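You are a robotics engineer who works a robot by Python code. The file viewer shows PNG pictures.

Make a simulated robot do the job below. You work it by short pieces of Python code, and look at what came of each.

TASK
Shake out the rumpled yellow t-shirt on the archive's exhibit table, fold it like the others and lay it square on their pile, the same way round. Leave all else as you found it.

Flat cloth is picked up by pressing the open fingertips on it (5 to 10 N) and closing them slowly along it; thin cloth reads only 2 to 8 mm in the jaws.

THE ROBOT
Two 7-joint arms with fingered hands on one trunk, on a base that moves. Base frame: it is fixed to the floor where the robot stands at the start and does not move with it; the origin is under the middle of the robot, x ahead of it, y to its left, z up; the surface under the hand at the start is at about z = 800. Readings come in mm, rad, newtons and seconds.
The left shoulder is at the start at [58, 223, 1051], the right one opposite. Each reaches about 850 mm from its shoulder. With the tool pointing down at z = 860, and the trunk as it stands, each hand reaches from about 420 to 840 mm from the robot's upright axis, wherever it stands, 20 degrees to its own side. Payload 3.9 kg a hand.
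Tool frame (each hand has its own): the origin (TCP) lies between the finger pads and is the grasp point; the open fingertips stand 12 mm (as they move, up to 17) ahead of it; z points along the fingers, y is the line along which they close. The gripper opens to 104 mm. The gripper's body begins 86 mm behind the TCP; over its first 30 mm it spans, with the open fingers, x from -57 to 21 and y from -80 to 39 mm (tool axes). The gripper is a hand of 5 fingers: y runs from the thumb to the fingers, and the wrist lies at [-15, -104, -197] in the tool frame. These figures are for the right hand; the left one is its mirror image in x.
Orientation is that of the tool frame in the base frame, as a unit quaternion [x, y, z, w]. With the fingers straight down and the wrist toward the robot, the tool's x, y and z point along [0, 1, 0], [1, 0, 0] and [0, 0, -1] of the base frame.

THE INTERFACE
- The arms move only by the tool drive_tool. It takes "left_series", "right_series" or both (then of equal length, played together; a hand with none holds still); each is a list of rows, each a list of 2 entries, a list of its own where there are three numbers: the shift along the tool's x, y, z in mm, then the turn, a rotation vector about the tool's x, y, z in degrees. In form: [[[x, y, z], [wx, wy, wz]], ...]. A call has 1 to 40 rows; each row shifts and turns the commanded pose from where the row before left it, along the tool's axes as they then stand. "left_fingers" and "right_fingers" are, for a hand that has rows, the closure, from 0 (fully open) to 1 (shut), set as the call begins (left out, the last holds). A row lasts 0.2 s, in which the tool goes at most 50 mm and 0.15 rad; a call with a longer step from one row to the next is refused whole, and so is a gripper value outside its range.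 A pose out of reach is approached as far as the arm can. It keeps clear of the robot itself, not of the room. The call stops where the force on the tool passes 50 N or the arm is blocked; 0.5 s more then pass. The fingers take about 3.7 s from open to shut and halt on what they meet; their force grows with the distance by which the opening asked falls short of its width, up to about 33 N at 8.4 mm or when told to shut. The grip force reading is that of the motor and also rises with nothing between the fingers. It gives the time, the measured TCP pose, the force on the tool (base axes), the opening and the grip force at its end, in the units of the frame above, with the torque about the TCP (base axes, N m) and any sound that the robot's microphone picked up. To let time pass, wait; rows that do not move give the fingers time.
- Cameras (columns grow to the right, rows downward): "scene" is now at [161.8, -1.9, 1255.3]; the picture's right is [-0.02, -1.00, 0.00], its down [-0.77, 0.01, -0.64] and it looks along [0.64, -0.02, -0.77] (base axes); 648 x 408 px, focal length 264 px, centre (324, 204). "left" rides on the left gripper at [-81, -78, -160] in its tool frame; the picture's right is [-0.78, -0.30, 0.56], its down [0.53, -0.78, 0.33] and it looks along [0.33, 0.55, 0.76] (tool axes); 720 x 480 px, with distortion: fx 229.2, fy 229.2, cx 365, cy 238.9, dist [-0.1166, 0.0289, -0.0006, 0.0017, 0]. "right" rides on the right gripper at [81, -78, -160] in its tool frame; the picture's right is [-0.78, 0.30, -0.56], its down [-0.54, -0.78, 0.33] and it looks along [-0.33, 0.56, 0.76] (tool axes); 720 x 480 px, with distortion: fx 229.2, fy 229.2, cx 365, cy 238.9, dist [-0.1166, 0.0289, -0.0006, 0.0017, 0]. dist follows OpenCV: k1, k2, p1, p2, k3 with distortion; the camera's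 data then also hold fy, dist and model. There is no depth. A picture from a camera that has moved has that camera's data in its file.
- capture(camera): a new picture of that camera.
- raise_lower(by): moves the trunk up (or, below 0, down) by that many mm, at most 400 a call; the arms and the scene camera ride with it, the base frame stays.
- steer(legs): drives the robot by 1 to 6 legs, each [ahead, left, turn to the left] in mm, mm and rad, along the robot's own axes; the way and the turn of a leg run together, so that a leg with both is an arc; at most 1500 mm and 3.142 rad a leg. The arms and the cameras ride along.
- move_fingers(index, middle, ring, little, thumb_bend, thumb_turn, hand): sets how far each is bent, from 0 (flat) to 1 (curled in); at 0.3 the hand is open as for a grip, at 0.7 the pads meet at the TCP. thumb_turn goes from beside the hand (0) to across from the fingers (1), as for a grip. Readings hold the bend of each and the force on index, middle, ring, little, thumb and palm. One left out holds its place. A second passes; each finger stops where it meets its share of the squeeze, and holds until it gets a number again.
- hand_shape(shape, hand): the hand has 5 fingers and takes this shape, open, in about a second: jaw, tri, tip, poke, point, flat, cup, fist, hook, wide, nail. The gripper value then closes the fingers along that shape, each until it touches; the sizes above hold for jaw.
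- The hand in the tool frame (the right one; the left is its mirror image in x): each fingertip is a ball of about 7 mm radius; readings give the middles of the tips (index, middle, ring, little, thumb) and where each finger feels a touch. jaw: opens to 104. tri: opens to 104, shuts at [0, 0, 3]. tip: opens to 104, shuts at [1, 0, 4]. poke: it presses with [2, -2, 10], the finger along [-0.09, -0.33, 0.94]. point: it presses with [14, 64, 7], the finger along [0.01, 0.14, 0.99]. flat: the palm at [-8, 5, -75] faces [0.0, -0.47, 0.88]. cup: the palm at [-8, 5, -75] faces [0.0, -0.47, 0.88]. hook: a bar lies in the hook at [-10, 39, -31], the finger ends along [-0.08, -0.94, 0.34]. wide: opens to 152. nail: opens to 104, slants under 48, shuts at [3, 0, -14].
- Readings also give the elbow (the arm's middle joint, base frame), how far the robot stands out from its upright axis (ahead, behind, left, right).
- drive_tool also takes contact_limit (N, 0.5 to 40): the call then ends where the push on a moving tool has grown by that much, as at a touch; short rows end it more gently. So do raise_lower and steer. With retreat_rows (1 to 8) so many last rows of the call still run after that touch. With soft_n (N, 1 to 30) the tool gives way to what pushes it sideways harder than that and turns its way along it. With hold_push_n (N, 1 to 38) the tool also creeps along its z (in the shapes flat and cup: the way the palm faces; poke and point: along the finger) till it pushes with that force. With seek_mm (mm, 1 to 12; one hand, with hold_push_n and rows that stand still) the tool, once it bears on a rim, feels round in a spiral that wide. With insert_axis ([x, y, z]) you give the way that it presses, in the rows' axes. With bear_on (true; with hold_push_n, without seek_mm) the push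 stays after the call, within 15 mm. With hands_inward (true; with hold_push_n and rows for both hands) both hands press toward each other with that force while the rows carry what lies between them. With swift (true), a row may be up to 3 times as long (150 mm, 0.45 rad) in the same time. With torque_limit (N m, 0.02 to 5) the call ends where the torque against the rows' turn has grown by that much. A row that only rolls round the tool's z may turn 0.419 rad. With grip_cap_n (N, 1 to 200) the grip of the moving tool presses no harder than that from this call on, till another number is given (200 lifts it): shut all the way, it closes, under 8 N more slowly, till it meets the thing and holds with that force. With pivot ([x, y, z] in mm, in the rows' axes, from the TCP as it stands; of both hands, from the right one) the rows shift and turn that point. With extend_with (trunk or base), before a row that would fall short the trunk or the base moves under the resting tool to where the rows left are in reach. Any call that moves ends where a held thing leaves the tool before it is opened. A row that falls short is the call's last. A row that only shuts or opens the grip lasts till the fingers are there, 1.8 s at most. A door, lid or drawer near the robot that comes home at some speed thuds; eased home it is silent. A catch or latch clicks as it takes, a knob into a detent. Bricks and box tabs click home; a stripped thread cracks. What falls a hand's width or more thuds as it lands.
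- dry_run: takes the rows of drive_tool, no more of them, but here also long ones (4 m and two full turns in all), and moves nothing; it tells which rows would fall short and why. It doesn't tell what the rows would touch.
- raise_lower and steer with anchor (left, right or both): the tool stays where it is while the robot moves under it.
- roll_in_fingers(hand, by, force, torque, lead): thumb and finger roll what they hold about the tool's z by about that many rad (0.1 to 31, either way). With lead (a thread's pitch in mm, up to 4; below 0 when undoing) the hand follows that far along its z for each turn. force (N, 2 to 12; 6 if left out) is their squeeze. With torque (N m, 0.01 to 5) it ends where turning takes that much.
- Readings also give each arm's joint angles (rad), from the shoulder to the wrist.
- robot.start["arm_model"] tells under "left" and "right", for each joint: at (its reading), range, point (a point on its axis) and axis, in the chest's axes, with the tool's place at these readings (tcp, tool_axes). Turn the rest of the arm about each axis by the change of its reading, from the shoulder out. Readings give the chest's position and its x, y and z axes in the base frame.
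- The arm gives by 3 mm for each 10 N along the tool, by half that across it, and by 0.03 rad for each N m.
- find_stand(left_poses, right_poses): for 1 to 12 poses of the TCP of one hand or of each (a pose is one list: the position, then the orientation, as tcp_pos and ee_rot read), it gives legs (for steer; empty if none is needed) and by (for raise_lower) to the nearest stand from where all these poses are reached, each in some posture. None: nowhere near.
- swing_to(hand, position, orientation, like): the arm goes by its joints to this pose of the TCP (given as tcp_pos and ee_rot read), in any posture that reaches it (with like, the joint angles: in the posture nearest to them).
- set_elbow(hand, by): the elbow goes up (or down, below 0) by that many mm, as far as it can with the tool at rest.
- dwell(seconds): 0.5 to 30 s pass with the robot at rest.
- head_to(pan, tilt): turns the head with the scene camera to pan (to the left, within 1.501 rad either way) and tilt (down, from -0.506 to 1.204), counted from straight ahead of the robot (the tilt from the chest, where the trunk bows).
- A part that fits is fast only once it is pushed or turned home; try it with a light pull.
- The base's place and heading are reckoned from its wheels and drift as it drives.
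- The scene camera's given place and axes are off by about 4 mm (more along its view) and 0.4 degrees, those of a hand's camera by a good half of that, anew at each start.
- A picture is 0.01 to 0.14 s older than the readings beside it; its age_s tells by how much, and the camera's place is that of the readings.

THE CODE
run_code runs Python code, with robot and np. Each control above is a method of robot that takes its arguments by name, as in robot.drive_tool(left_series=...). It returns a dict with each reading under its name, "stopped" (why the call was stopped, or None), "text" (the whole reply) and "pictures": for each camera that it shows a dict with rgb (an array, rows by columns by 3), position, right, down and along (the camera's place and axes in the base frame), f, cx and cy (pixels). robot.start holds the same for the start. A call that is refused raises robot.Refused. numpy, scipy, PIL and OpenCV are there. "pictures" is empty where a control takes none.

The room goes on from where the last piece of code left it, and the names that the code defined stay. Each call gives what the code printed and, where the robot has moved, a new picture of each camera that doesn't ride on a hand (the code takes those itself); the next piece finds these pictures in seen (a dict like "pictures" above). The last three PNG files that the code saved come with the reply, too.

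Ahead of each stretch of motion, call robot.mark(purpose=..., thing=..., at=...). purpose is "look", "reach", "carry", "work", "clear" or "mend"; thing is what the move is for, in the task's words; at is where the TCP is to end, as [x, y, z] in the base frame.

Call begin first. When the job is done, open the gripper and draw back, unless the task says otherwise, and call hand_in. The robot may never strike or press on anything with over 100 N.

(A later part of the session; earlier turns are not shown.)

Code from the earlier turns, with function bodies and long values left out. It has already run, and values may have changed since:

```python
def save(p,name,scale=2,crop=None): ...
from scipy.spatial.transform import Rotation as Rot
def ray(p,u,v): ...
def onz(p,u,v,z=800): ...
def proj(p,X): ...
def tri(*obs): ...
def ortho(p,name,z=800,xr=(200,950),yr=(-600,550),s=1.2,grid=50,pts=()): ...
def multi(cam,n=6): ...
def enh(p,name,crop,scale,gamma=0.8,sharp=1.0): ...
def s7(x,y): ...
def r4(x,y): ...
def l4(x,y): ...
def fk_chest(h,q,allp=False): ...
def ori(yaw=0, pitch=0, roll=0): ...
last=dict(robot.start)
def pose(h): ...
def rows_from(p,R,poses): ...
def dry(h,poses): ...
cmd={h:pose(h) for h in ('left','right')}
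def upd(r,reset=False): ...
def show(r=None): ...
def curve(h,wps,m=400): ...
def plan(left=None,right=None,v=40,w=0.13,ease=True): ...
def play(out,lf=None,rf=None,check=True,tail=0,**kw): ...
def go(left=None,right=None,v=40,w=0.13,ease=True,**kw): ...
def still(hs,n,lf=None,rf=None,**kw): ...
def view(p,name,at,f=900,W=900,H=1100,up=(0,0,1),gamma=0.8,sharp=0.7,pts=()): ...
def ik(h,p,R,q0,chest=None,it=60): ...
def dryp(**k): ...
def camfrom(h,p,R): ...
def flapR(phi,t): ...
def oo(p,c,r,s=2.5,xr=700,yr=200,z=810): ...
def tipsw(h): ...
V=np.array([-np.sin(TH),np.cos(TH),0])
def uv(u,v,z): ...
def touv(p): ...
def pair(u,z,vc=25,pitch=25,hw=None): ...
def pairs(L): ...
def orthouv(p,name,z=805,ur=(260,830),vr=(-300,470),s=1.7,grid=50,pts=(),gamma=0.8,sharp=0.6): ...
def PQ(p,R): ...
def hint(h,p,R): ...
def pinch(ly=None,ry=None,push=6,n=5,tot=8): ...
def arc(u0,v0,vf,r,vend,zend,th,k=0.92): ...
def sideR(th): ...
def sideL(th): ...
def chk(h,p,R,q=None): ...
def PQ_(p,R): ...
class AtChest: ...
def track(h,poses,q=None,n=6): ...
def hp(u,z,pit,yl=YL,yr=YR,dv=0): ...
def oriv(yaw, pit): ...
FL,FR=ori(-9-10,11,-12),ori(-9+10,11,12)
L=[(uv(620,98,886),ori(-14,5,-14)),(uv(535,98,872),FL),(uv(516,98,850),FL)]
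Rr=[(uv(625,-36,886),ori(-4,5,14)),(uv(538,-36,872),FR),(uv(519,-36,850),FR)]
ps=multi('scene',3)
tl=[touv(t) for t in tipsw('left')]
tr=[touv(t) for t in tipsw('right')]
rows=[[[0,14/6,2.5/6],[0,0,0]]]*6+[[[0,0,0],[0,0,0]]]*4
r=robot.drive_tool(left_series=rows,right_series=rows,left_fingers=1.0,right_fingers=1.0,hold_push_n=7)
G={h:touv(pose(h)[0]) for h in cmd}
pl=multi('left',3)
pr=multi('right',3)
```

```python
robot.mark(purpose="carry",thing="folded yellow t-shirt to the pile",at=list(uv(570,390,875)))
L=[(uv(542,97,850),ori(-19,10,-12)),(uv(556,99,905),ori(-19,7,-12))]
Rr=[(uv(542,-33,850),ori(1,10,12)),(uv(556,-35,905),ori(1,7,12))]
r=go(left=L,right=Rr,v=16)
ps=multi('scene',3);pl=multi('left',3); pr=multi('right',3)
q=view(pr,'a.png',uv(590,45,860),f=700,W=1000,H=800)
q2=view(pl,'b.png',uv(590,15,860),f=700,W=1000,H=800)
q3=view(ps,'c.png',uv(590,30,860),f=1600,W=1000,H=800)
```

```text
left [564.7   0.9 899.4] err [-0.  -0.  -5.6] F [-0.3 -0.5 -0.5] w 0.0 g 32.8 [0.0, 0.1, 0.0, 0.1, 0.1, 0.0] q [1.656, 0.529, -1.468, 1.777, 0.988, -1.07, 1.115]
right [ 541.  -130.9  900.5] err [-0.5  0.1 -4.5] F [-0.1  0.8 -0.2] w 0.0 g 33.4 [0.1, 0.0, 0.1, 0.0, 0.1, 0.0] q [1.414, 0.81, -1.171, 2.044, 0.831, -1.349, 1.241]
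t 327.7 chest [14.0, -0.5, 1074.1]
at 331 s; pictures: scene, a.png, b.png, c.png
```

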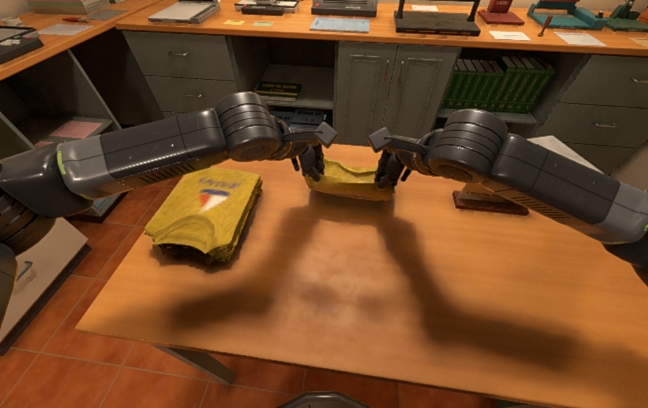

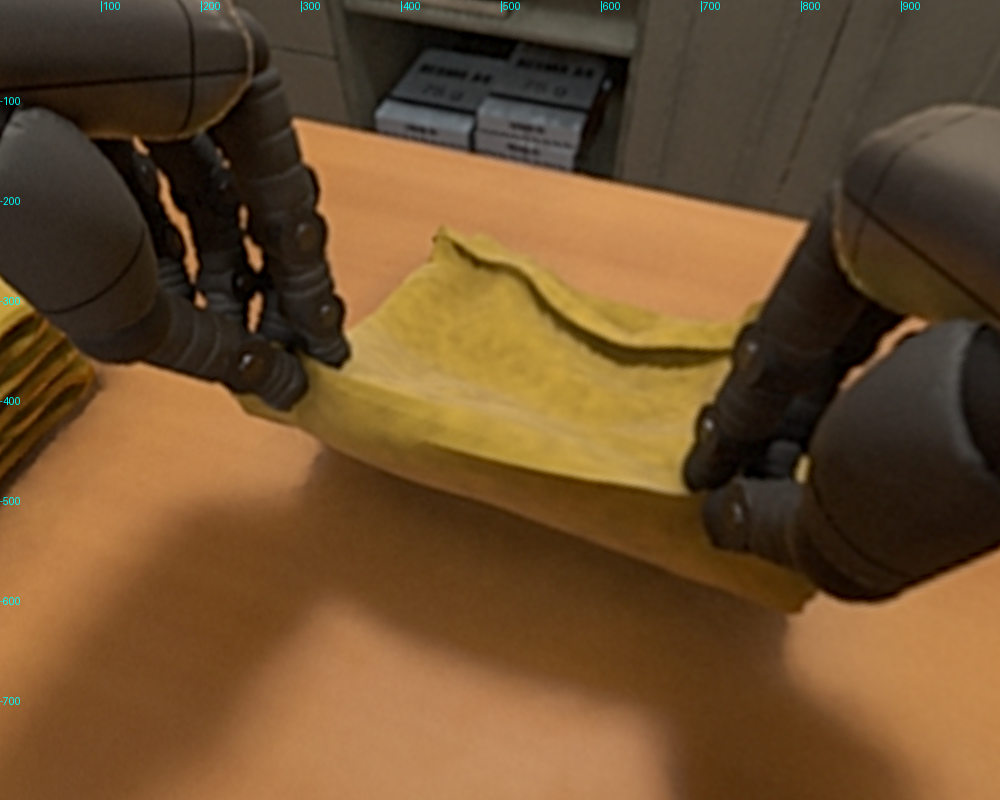

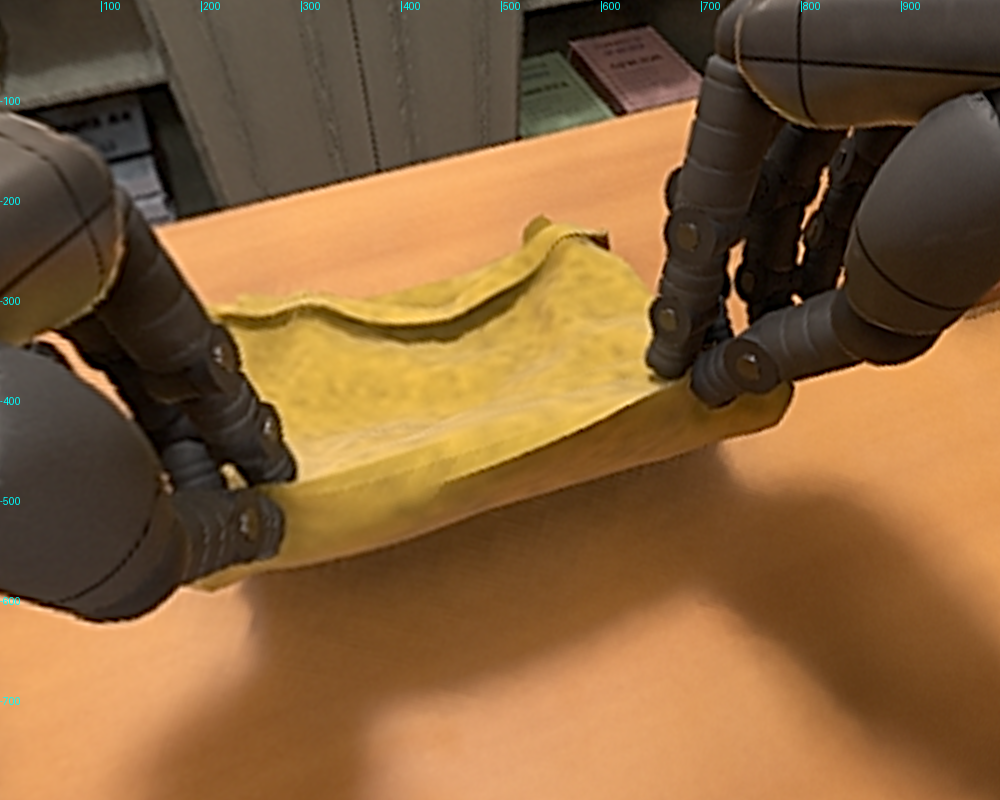

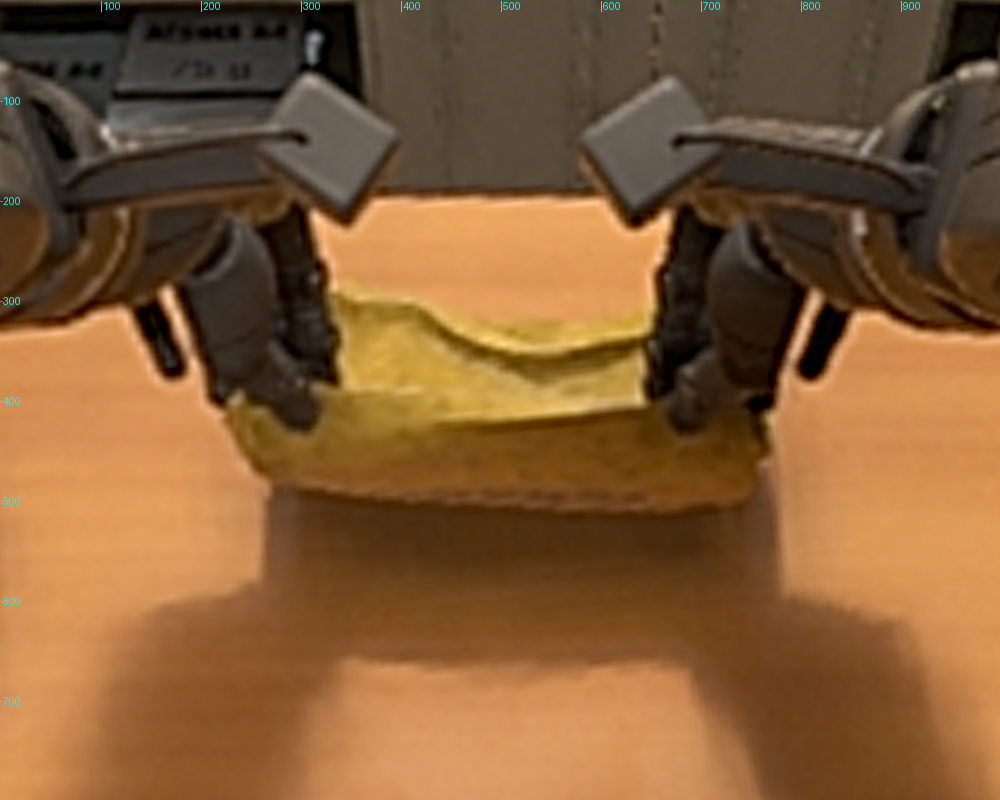

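```python
def cp(u,v,z,pit,hd=0,hw=67,yy=10,rl=12,dyL=0,dyR=0):
    c,s=np.cos(np.radians(hd)),np.sin(np.radians(hd))
    Rh=Rot.from_euler('z',hd,degrees=True).as_matrix()
    Rp=Rot.from_rotvec(-np.radians(pit)*V).as_matrix()
    return ((uv(u-s*hw,v+c*hw,z),Rh@Rp@ori(-9-yy+dyL,0,-rl)),(uv(u+s*hw,v-c*hw,z),Rh@Rp@ori(-9+yy+dyR,0,rl)))
carry=[cp(590,32,975,4),cp(590,50,1050,0),cp(500,170,1095,0,-1),cp(385,305,1095,0,-2),cp(350,335,1085,0,-2)]
lay=[cp(350,335,1045,-3,-2),cp(420,333,1025,-8,-2),cp(490,331,980,-14,-2),cp(545,329,915,-20,-2),cp(568,328,878,-22,-2)]
for W in (carry,carry+lay):
    print(dryp(left=[w[0] for w in W],right=[w[1] for w in W],v=30))
for h,i in (('left',0),('right',1)):
    for o in track(h,[w[i] for w in carry+lay]): print(h,o)
```

```text
(19, ['every row is in reach', ('left', [1.92, 1.38, -1.1, 1.87, 1.88, -1.52, 0.3], np.float64(0.0)), ('right', [2.02, -0.24, -1.17, 1.52, 1.16, -1.85, 1.73], np.float64(0.0))])
(31, ['every row is in reach', ('left', [1.67, 0.62, -1.36, 0.81, 1.68, -1.45, -0.07], np.float64(0.0)), ('right', [1.64, -0.24, -1.26, 0.67, 1.2, -1.35, 1.02], np.float64(0.0))])
left ([1.8, 0.43, -1.42, 1.53, 1.25, -1.13, 0.89], 0.0)
left ([1.92, 0.4, -1.35, 1.36, 1.44, -1.28, 0.75], 0.0)
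left ([1.97, 0.78, -1.24, 1.64, 1.61, -1.42, 0.64], 0.0)
left ([1.95, 1.25, -1.13, 1.82, 1.82, -1.51, 0.38], 0.0)
left ([1.94, 1.39, -1.12, 1.87, 1.88, -1.52, 0.29], 0.0)
left ([1.87, 1.42, -1.17, 1.91, 1.86, -1.46, 0.28], 0.0)
left ([1.84, 1.19, -1.23, 1.67, 1.78, -1.48, 0.26], 0.0)
left ([1.79, 0.96, -1.3, 1.37, 1.73, -1.48, 0.17], 0.0)
left ([1.72, 0.74, -1.36, 1.01, 1.71, -1.46, 0.03], 0.0)
left ([1.67, 0.62, -1.38, 0.81, 1.7, -1.44, -0.07], 0.0)
right ([1.59, 0.73, -1.12, 1.82, 1.05, -1.42, 1.05], 0.0)
right ([1.75, 0.61, -1.07, 1.64, 1.2, -1.57, 1.0], 0.0)
right ([1.9, 0.3, -1.1, 1.67, 1.2, -1.75, 1.34], 0.0)
right ([2.01, -0.13, -1.16, 1.55, 1.17, -1.84, 1.66], 0.0)
right ([2.03, -0.24, -1.17, 1.52, 1.17, -1.85, 1.73], 0.0)
right ([1.94, -0.22, -1.22, 1.57, 1.15, -1.82, 1.78], 0.0)
right ([1.87, -0.15, -1.23, 1.41, 1.15, -1.7, 1.59], 0.0)
right ([1.78, -0.13, -1.25, 1.17, 1.16, -1.56, 1.37], 0.0)
right ([1.68, -0.18, -1.26, 0.86, 1.19, -1.43, 1.15], 0.0)
right ([1.64, -0.24, -1.27, 0.67, 1.2, -1.35, 1.02], 0.0)
at 334 s; pictures: scene
```

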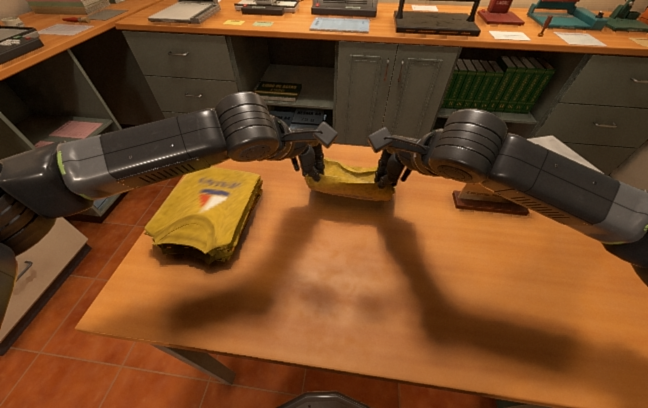

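```python
psPile=multi('scene',6)
W=[cp(590,32,975,4),cp(595,40,1045,0),cp(545,110,1090,0,-1)]
r=go(left=[w[0] for w in W],right=[w[1] for w in W],v=24)
ps=multi('scene',3);pl=multi('left',3); pr=multi('right',3)
q=view(pr,'a.png',uv(545,110,990),f=700,W=1000,H=800)
q2=view(pl,'b.png',uv(545,110,990),f=700,W=1000,H=800)
q3=view(ps,'c.png',uv(545,110,990),f=1400,W=1000,H=900)
```

```text
left [ 569.1   78.5 1085.6] err [ 0.5 -1.  -4.4] F [-0.9 -1.2  0. ] w 0.0 g 33.0 [0.0, 0.1, 0.0, 0.1, 0.0, 0.0] q [1.943, 0.572, -1.244, 1.51, 1.508, -1.396, 0.7]
right [ 543.6  -52.3 1085.3] err [ 0.6 -0.2 -4.7] F [ 0.   1.6 -0.1] w 0.0 g 33.7 [0.1, 0.1, 0.0, 0.0, 0.0, 0.0] q [1.854, 0.457, -1.084, 1.667, 1.211, -1.689, 1.176]
t 342.2 chest [13.8, 0.2, 1075.2]
at 345 s; pictures: scene, a.png, b.png, c.png
```

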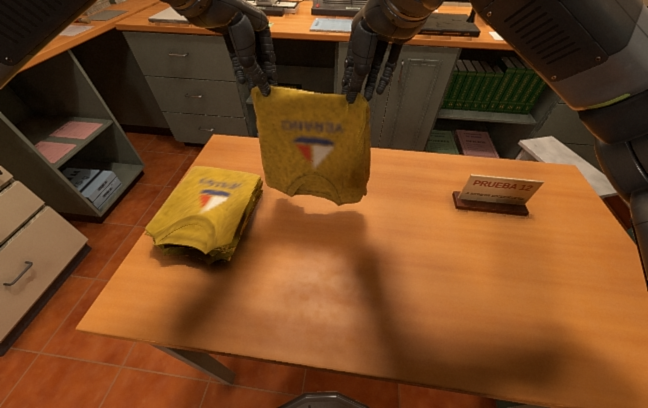

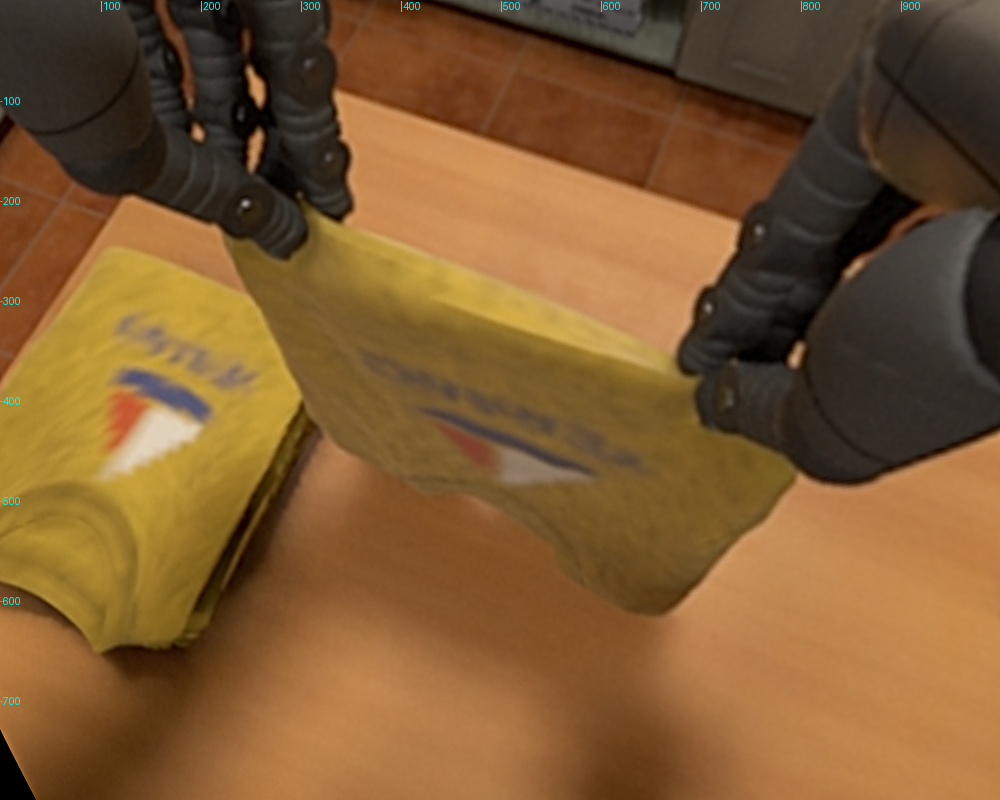

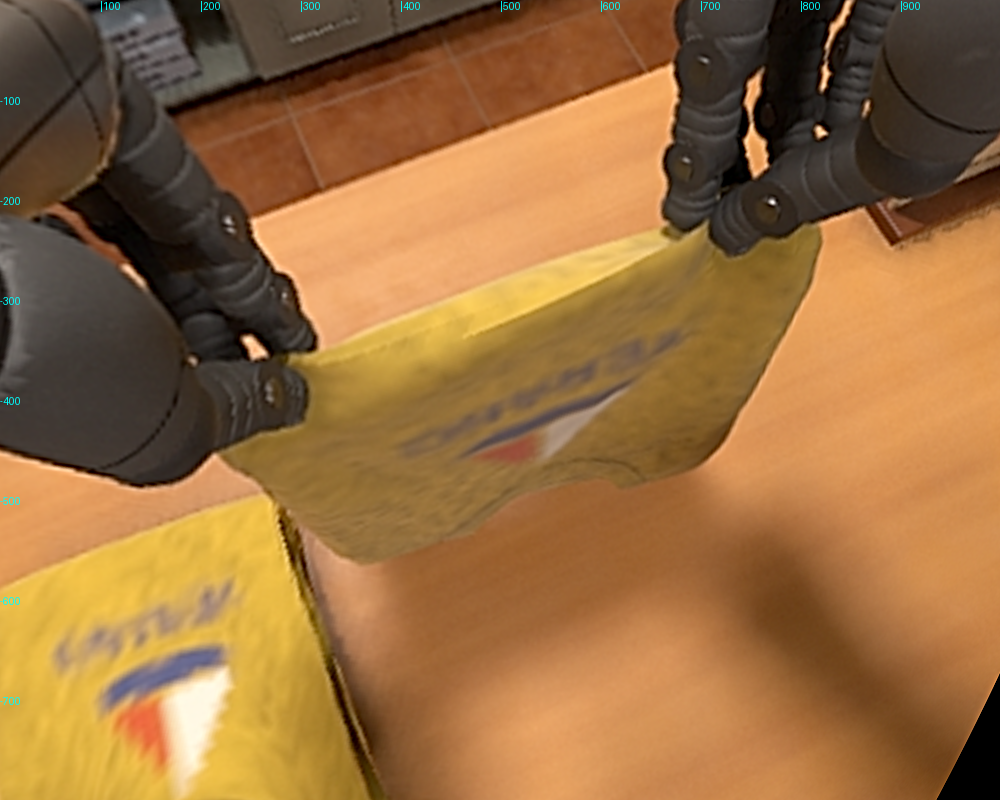

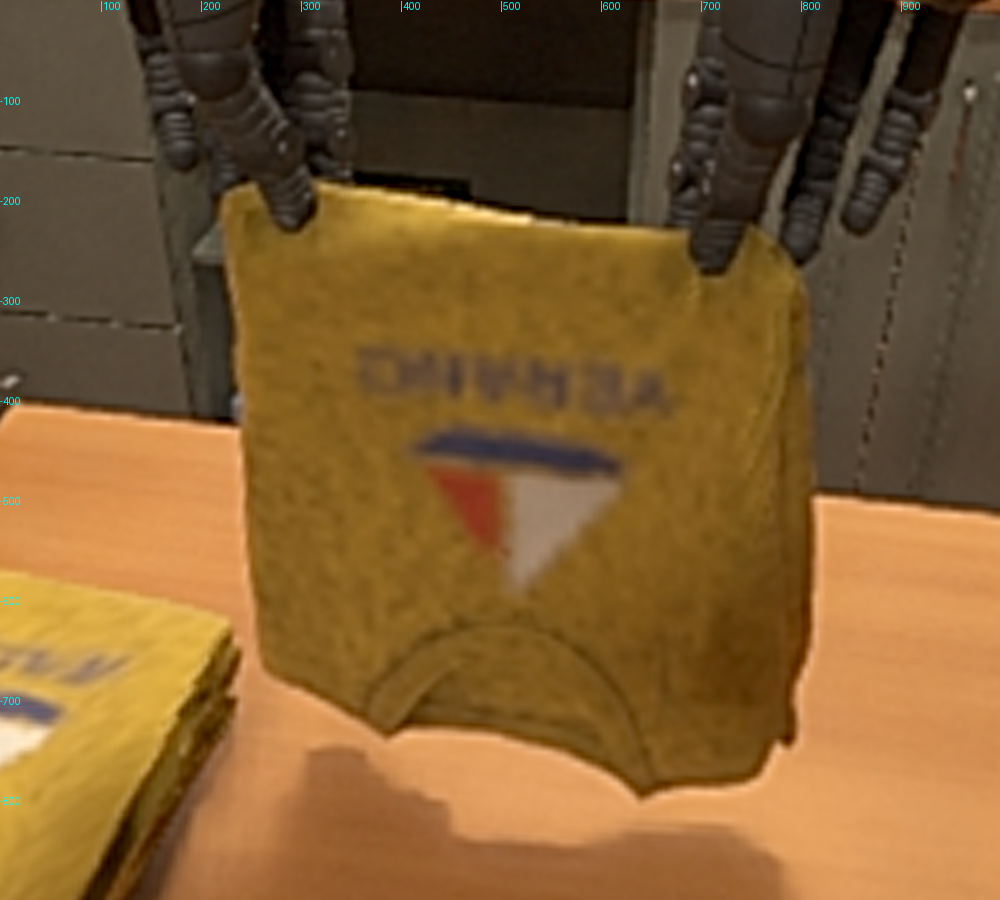

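```python
for n,s_,a,b_ in [('collarL',(387,737),(425,492),(455,538)),('collarR',(642,797),(590,587),(625,485)),('shL',(270,675),(340,447),(360,562)),('shR',(765,775),(660,612),(705,467)),('topL',(222,197),(224,238),(217,455)),('topR',(800,275),(795,472),(818,228))]:
    X,e=tri((q3,*s_),(q,*a),(q2,*b_)); print(n,touv(X),e)
print([touv(pose(h)[0]) for h in cmd])
b1=orthouv(psPile,'o.png',855,(330,630),(190,470),3,20)
b2=orthouv(pr,'a.png',855,(330,630),(190,470),3,20)
b3=orthouv(pl,'b.png',855,(330,630),(190,470),3,20)
```

```text
collarL [517.9 147.8 862.8] [2.3, 3.1, 1.1]
collarR [506.4  45.  865.1] [2.0, 5.7, 3.8]
shL [521.5 197.5 883.1] [0.9, 3.4, 2.7]
shR [501.1   6.6 891.5] [3.4, 3.0, 5.9]
topL [ 530.8  194.3 1083.7] [3.7, 4.1, 0.7]
topR [ 529.5   16.5 1078.9] [1.4, 2.7, 1.6]
[array([ 546.8,  176.1, 1085.6]), array([ 544.4,   42.9, 1085.3])]
at 345 s; pictures: o.png, a.png, b.png
```

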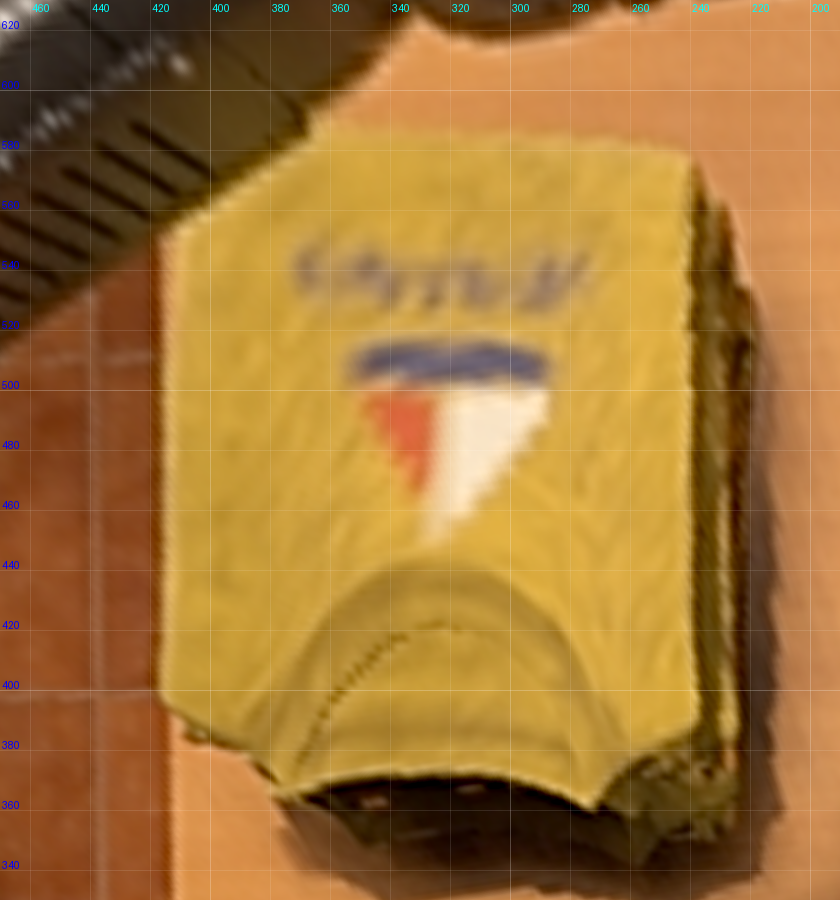

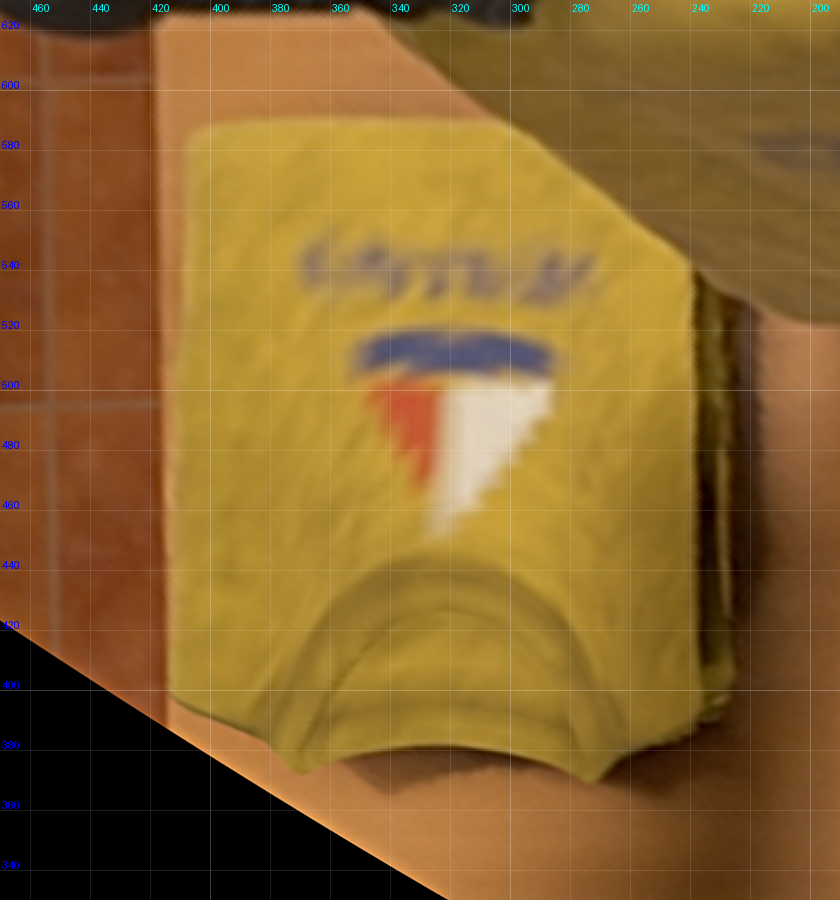

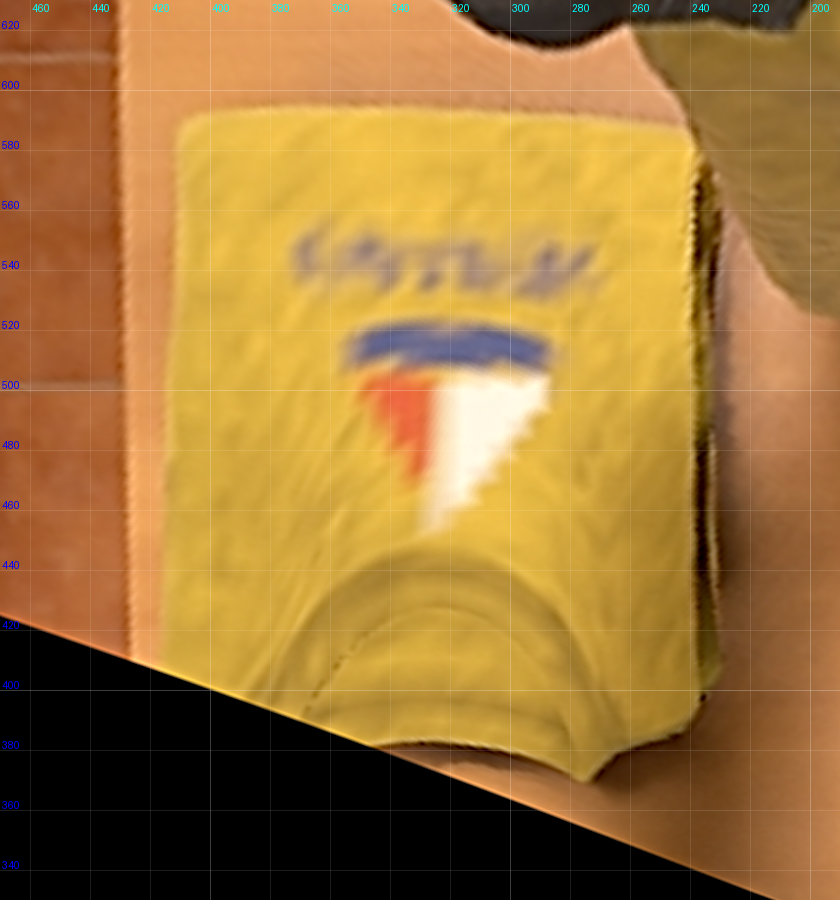

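```python
W=[cp(490,165,1115,0,-1.5),cp(400,275,1118,0,-2),cp(348,330,1105,-2,-2),cp(342,336,1052,-4,-2)]
res=dryp(left=[w[0] for w in W],right=[w[1] for w in W],v=22); print(res)
if res[1][0].startswith('every'):
    r=go(left=[w[0] for w in W],right=[w[1] for w in W],v=22)
    print(last['left_elbow'],last['right_elbow'])
    ps=multi('scene',3);pl=multi('left',3); pr=multi('right',3)
    q=view(pr,'a.png',uv(360,330,900),f=600,W=1000,H=900)
    q2=view(pl,'b.png',uv(360,330,900),f=600,W=1000,H=900)
    q3=view(ps,'c.png',uv(380,330,900),f=1200,W=1000,H=900)
```

```text
(18, ['every row is in reach', ('left', [1.84, 1.42, -1.1, 1.91, 1.87, -1.51, 0.29], np.float64(0.0)), ('right', [1.96, -0.22, -1.21, 1.56, 1.19, -1.81, 1.79], np.float64(0.0))])
left [ 409.9  335.9 1049.5] err [ 0.8 -1.1 -2.5] F [-0.1 -0.2 -0.3] w 0.0 g 32.8 [0.2, 0.0, 0.1, 0.0, 0.0, 0.0] q [1.838, 1.407, -1.103, 1.915, 1.868, -1.511, 0.307]
right [ 383.   206.7 1048.3] err [ 1.8  0.7 -3.7] F [ 0.1  0.6 -0.1] w 0.0 g 32.6 [0.0, 0.0, 0.1, 0.0, 0.1, 0.0] q [2.307, -0.15, -1.532, 1.567, 1.55, -1.443, 1.871]
t 353.1 chest [12.4, 2.9, 1074.7]
[120.0, 543.0, 1087.0] [316.0, -154.0, 1250.0]
at 353 s; pictures: scene, a.png, b.png, c.png
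```

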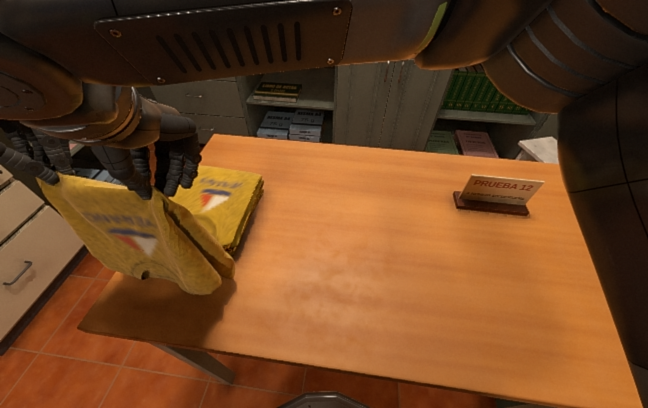

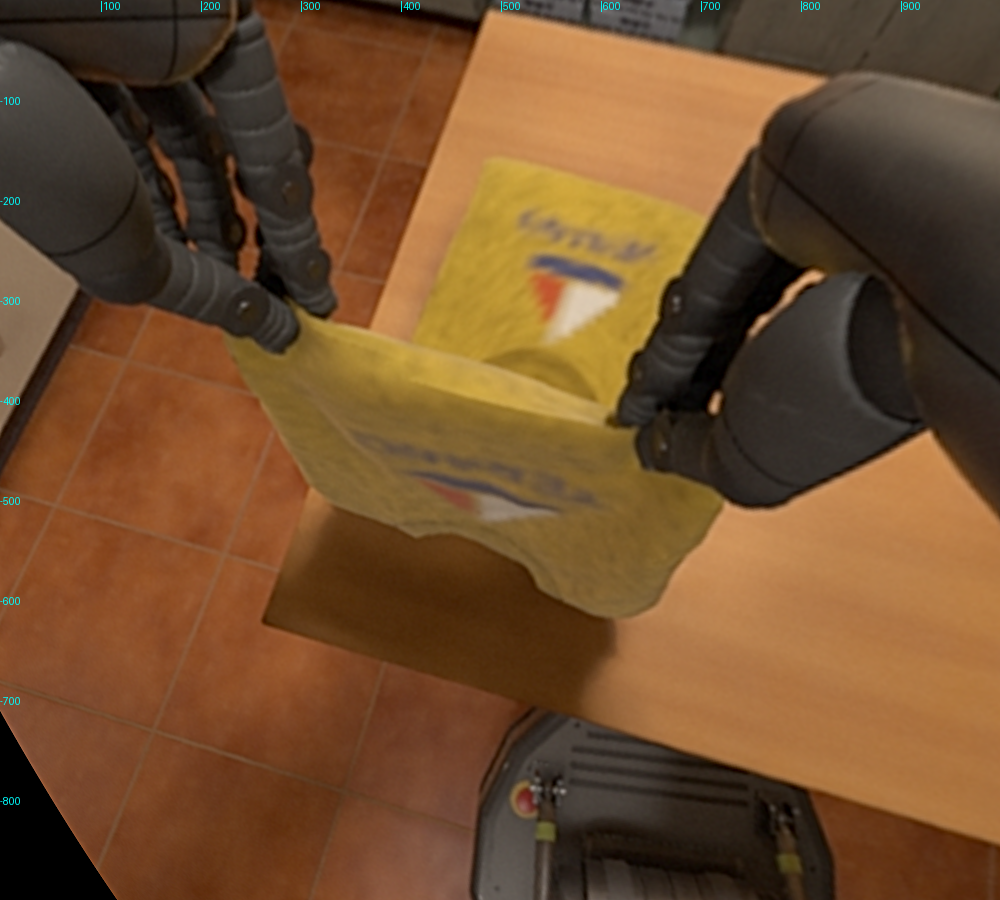

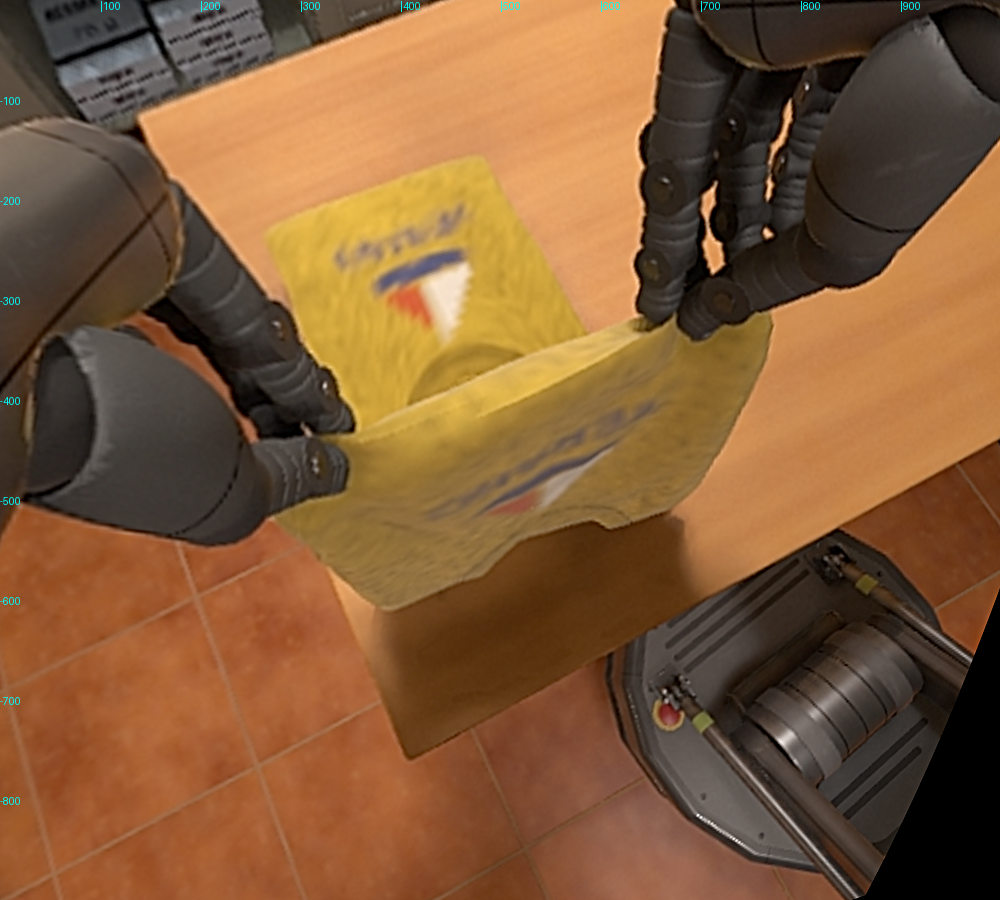

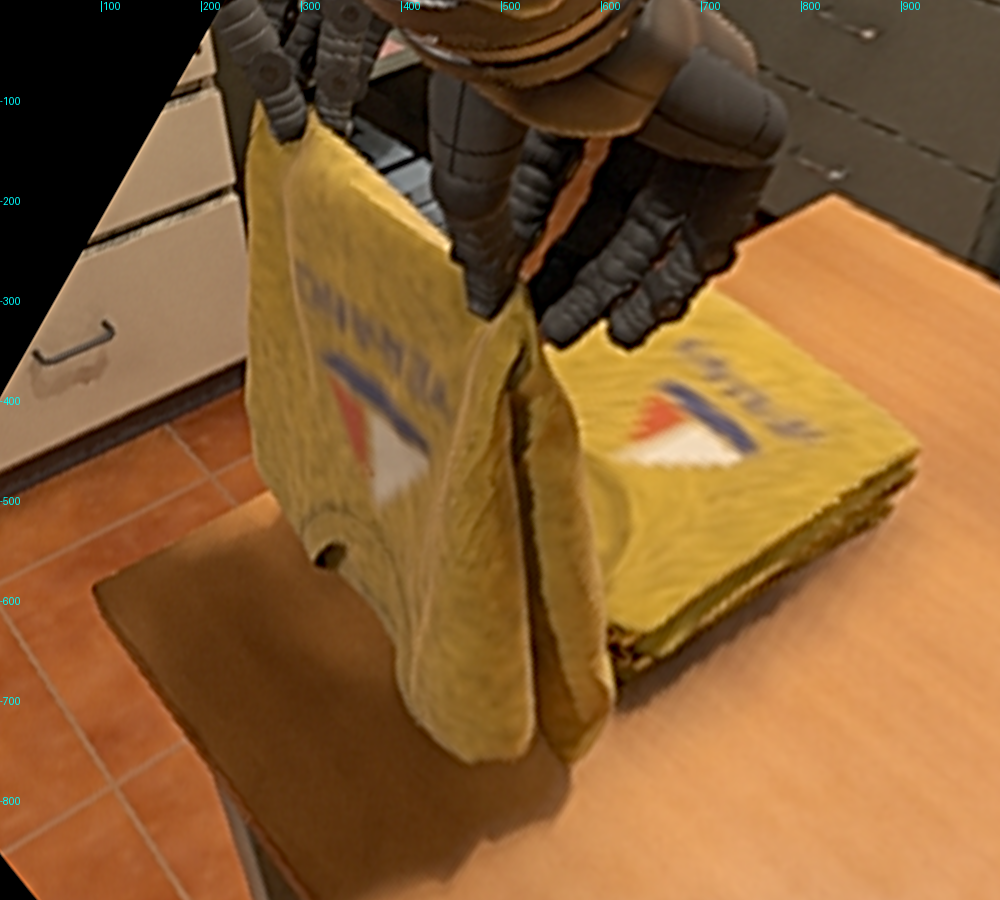

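```python
W=[cp(392,335,1045,-7,-2),cp(438,334,1012,-11,-2),cp(485,333,965,-15,-2)]
r=go(left=[w[0] for w in W],right=[w[1] for w in W],v=15)
ps=multi('scene',3);pl=multi('left',3); pr=multi('right',3)
q=view(pr,'a.png',uv(420,330,880),f=600,W=1000,H=900,up=(1,0,0.3))
q2=view(pl,'b.png',uv(420,330,880),f=600,W=1000,H=900,up=(1,0,0.3))
q3=view(ps,'c.png',uv(430,310,880),f=1500,W=1100,H=900)
```

```text
left [549.3 308.5 961.3] err [-0.1 -0.8 -3.7] F [-0.5 -0.5 -0.3] w 0.0 g 33.0 [0.0, 0.0, 0.0, 0.0, 0.0, 0.0] q [1.735, 0.977, -1.265, 1.408, 1.7, -1.48, 0.185]
right [522.8 178.6 960.7] err [ 1.3  0.4 -4.3] F [0.1 0.9 0.1] w 0.0 g 32.9 [0.1, 0.0, 0.0, 0.1, 0.1, 0.0] q [2.0, -0.094, -1.635, 1.197, 1.531, -1.288, 1.466]
t 356.4 chest [14.2, 2.4, 1073.4]
at 356 s; pictures: scene, a.png, b.png, c.png
```

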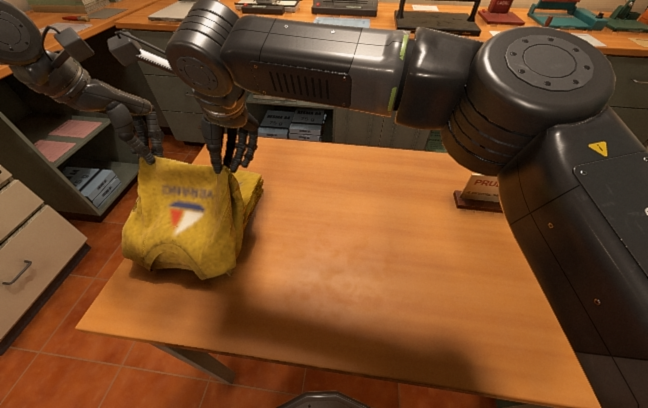

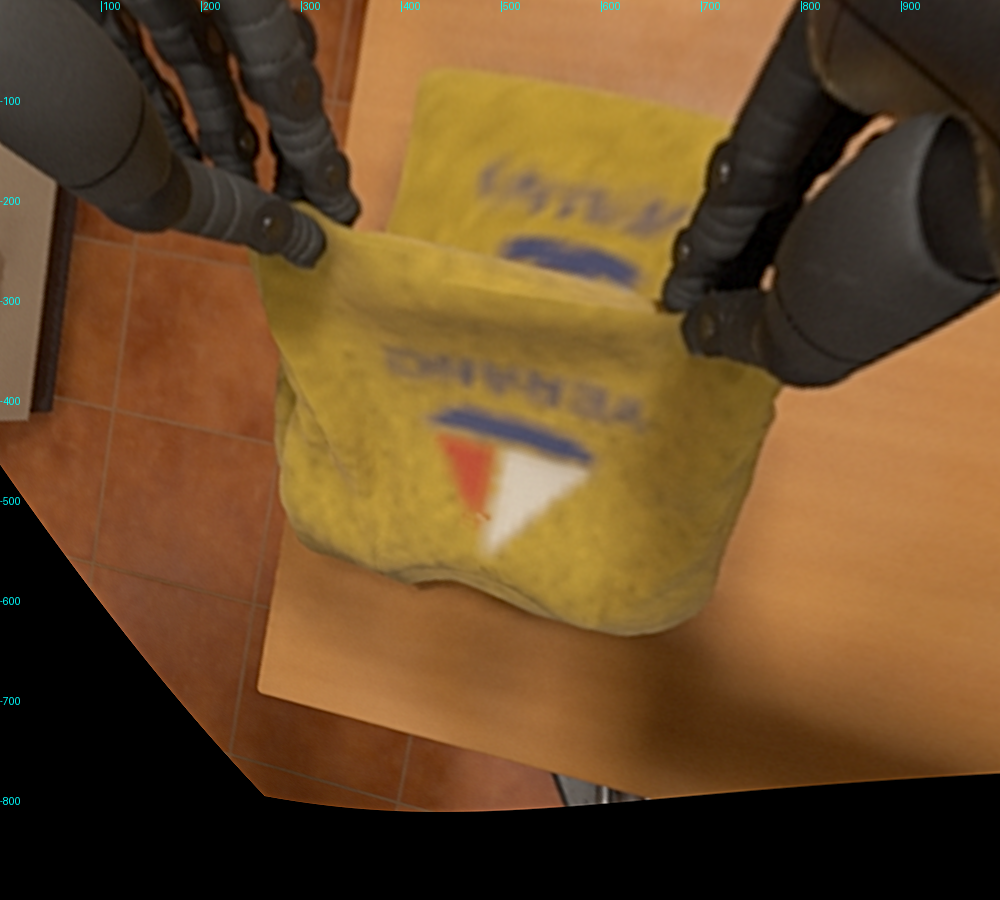

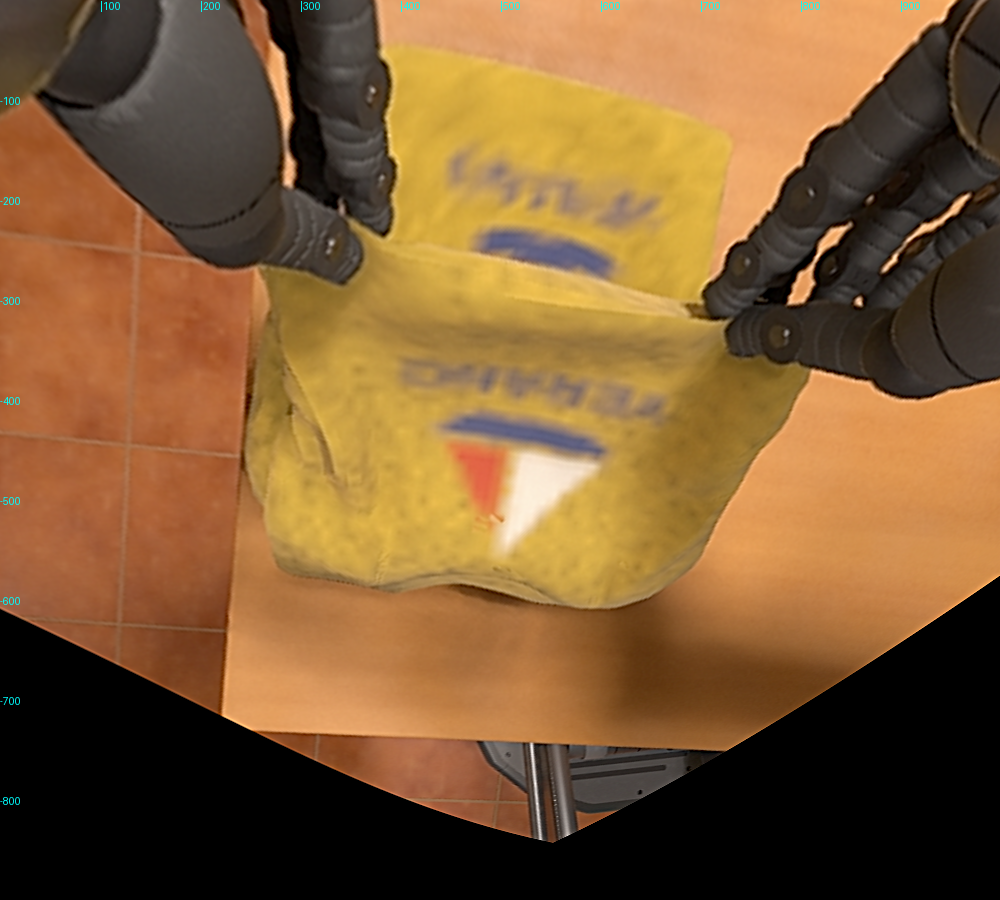

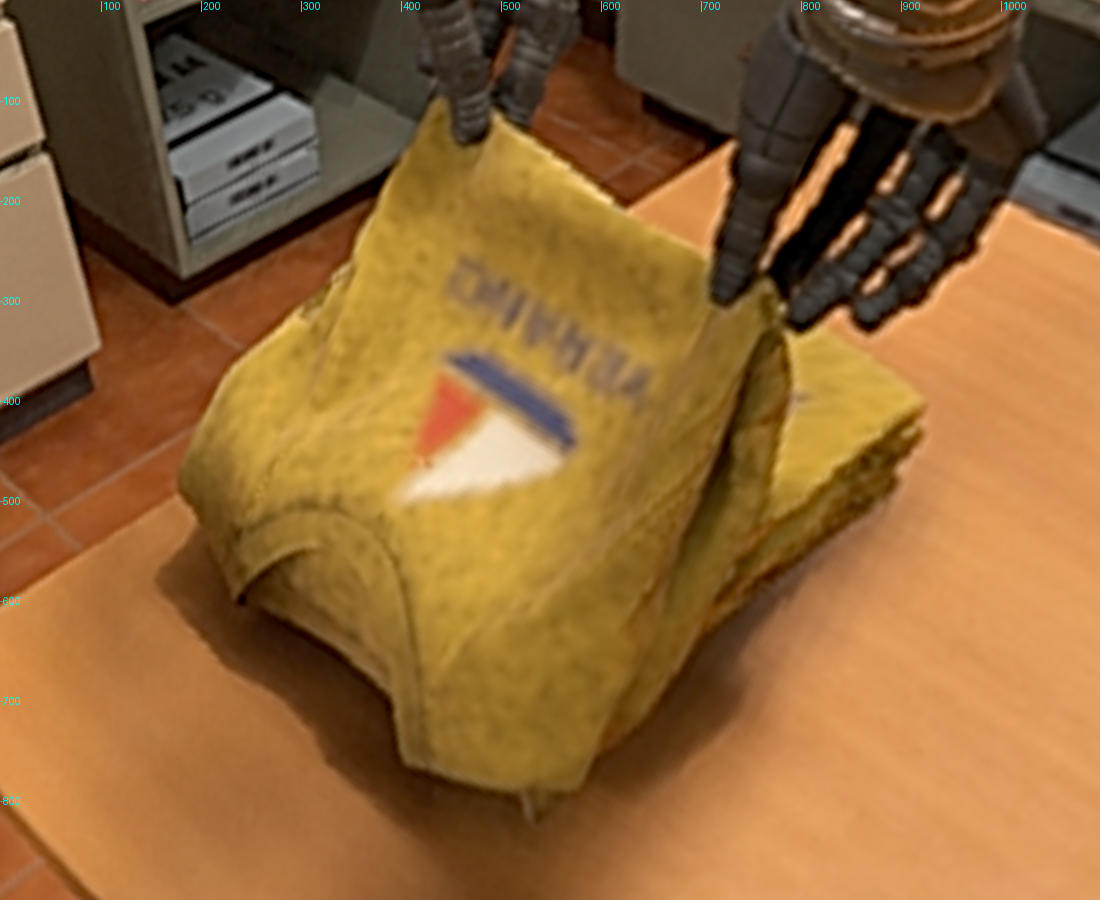

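```python
W=[cp(522,332,957,-18,-2),cp(553,331,918,-21,-2)]
r=go(left=[w[0] for w in W],right=[w[1] for w in W],v=10)
ps=multi('scene',3);pl=multi('left',3); pr=multi('right',3)
q=view(pr,'a.png',uv(470,330,880),f=500,W=1000,H=900,up=(1,0,0.3))
q2=view(pl,'b.png',uv(470,330,880),f=500,W=1000,H=900,up=(1,0,0.3))
q3=view(ps,'c.png',uv(450,310,865),f=1600,W=1100,H=900)
```

```text
left [615.8 295.8 914.3] err [-0.2  0.3 -3.7] F [-0.3 -0.6 -0.3] w 0.0 g 32.8 [0.1, 0.1, 0.1, 0.1, 0.0, 0.1] q [1.696, 0.691, -1.297, 0.946, 1.656, -1.51, 0.005]
right [589.4 164.2 913.4] err [ 1.3 -0.2 -4.6] F [0.2 1.2 0.2] w 0.0 g 33.1 [0.0, 0.0, 0.0, 0.0, 0.0, 0.1] q [1.848, -0.182, -1.621, 0.787, 1.595, -1.257, 1.129]
t 359.0 chest [14.4, 2.2, 1074.7]
at 359 s; pictures: scene, a.png, b.png, c.png
```

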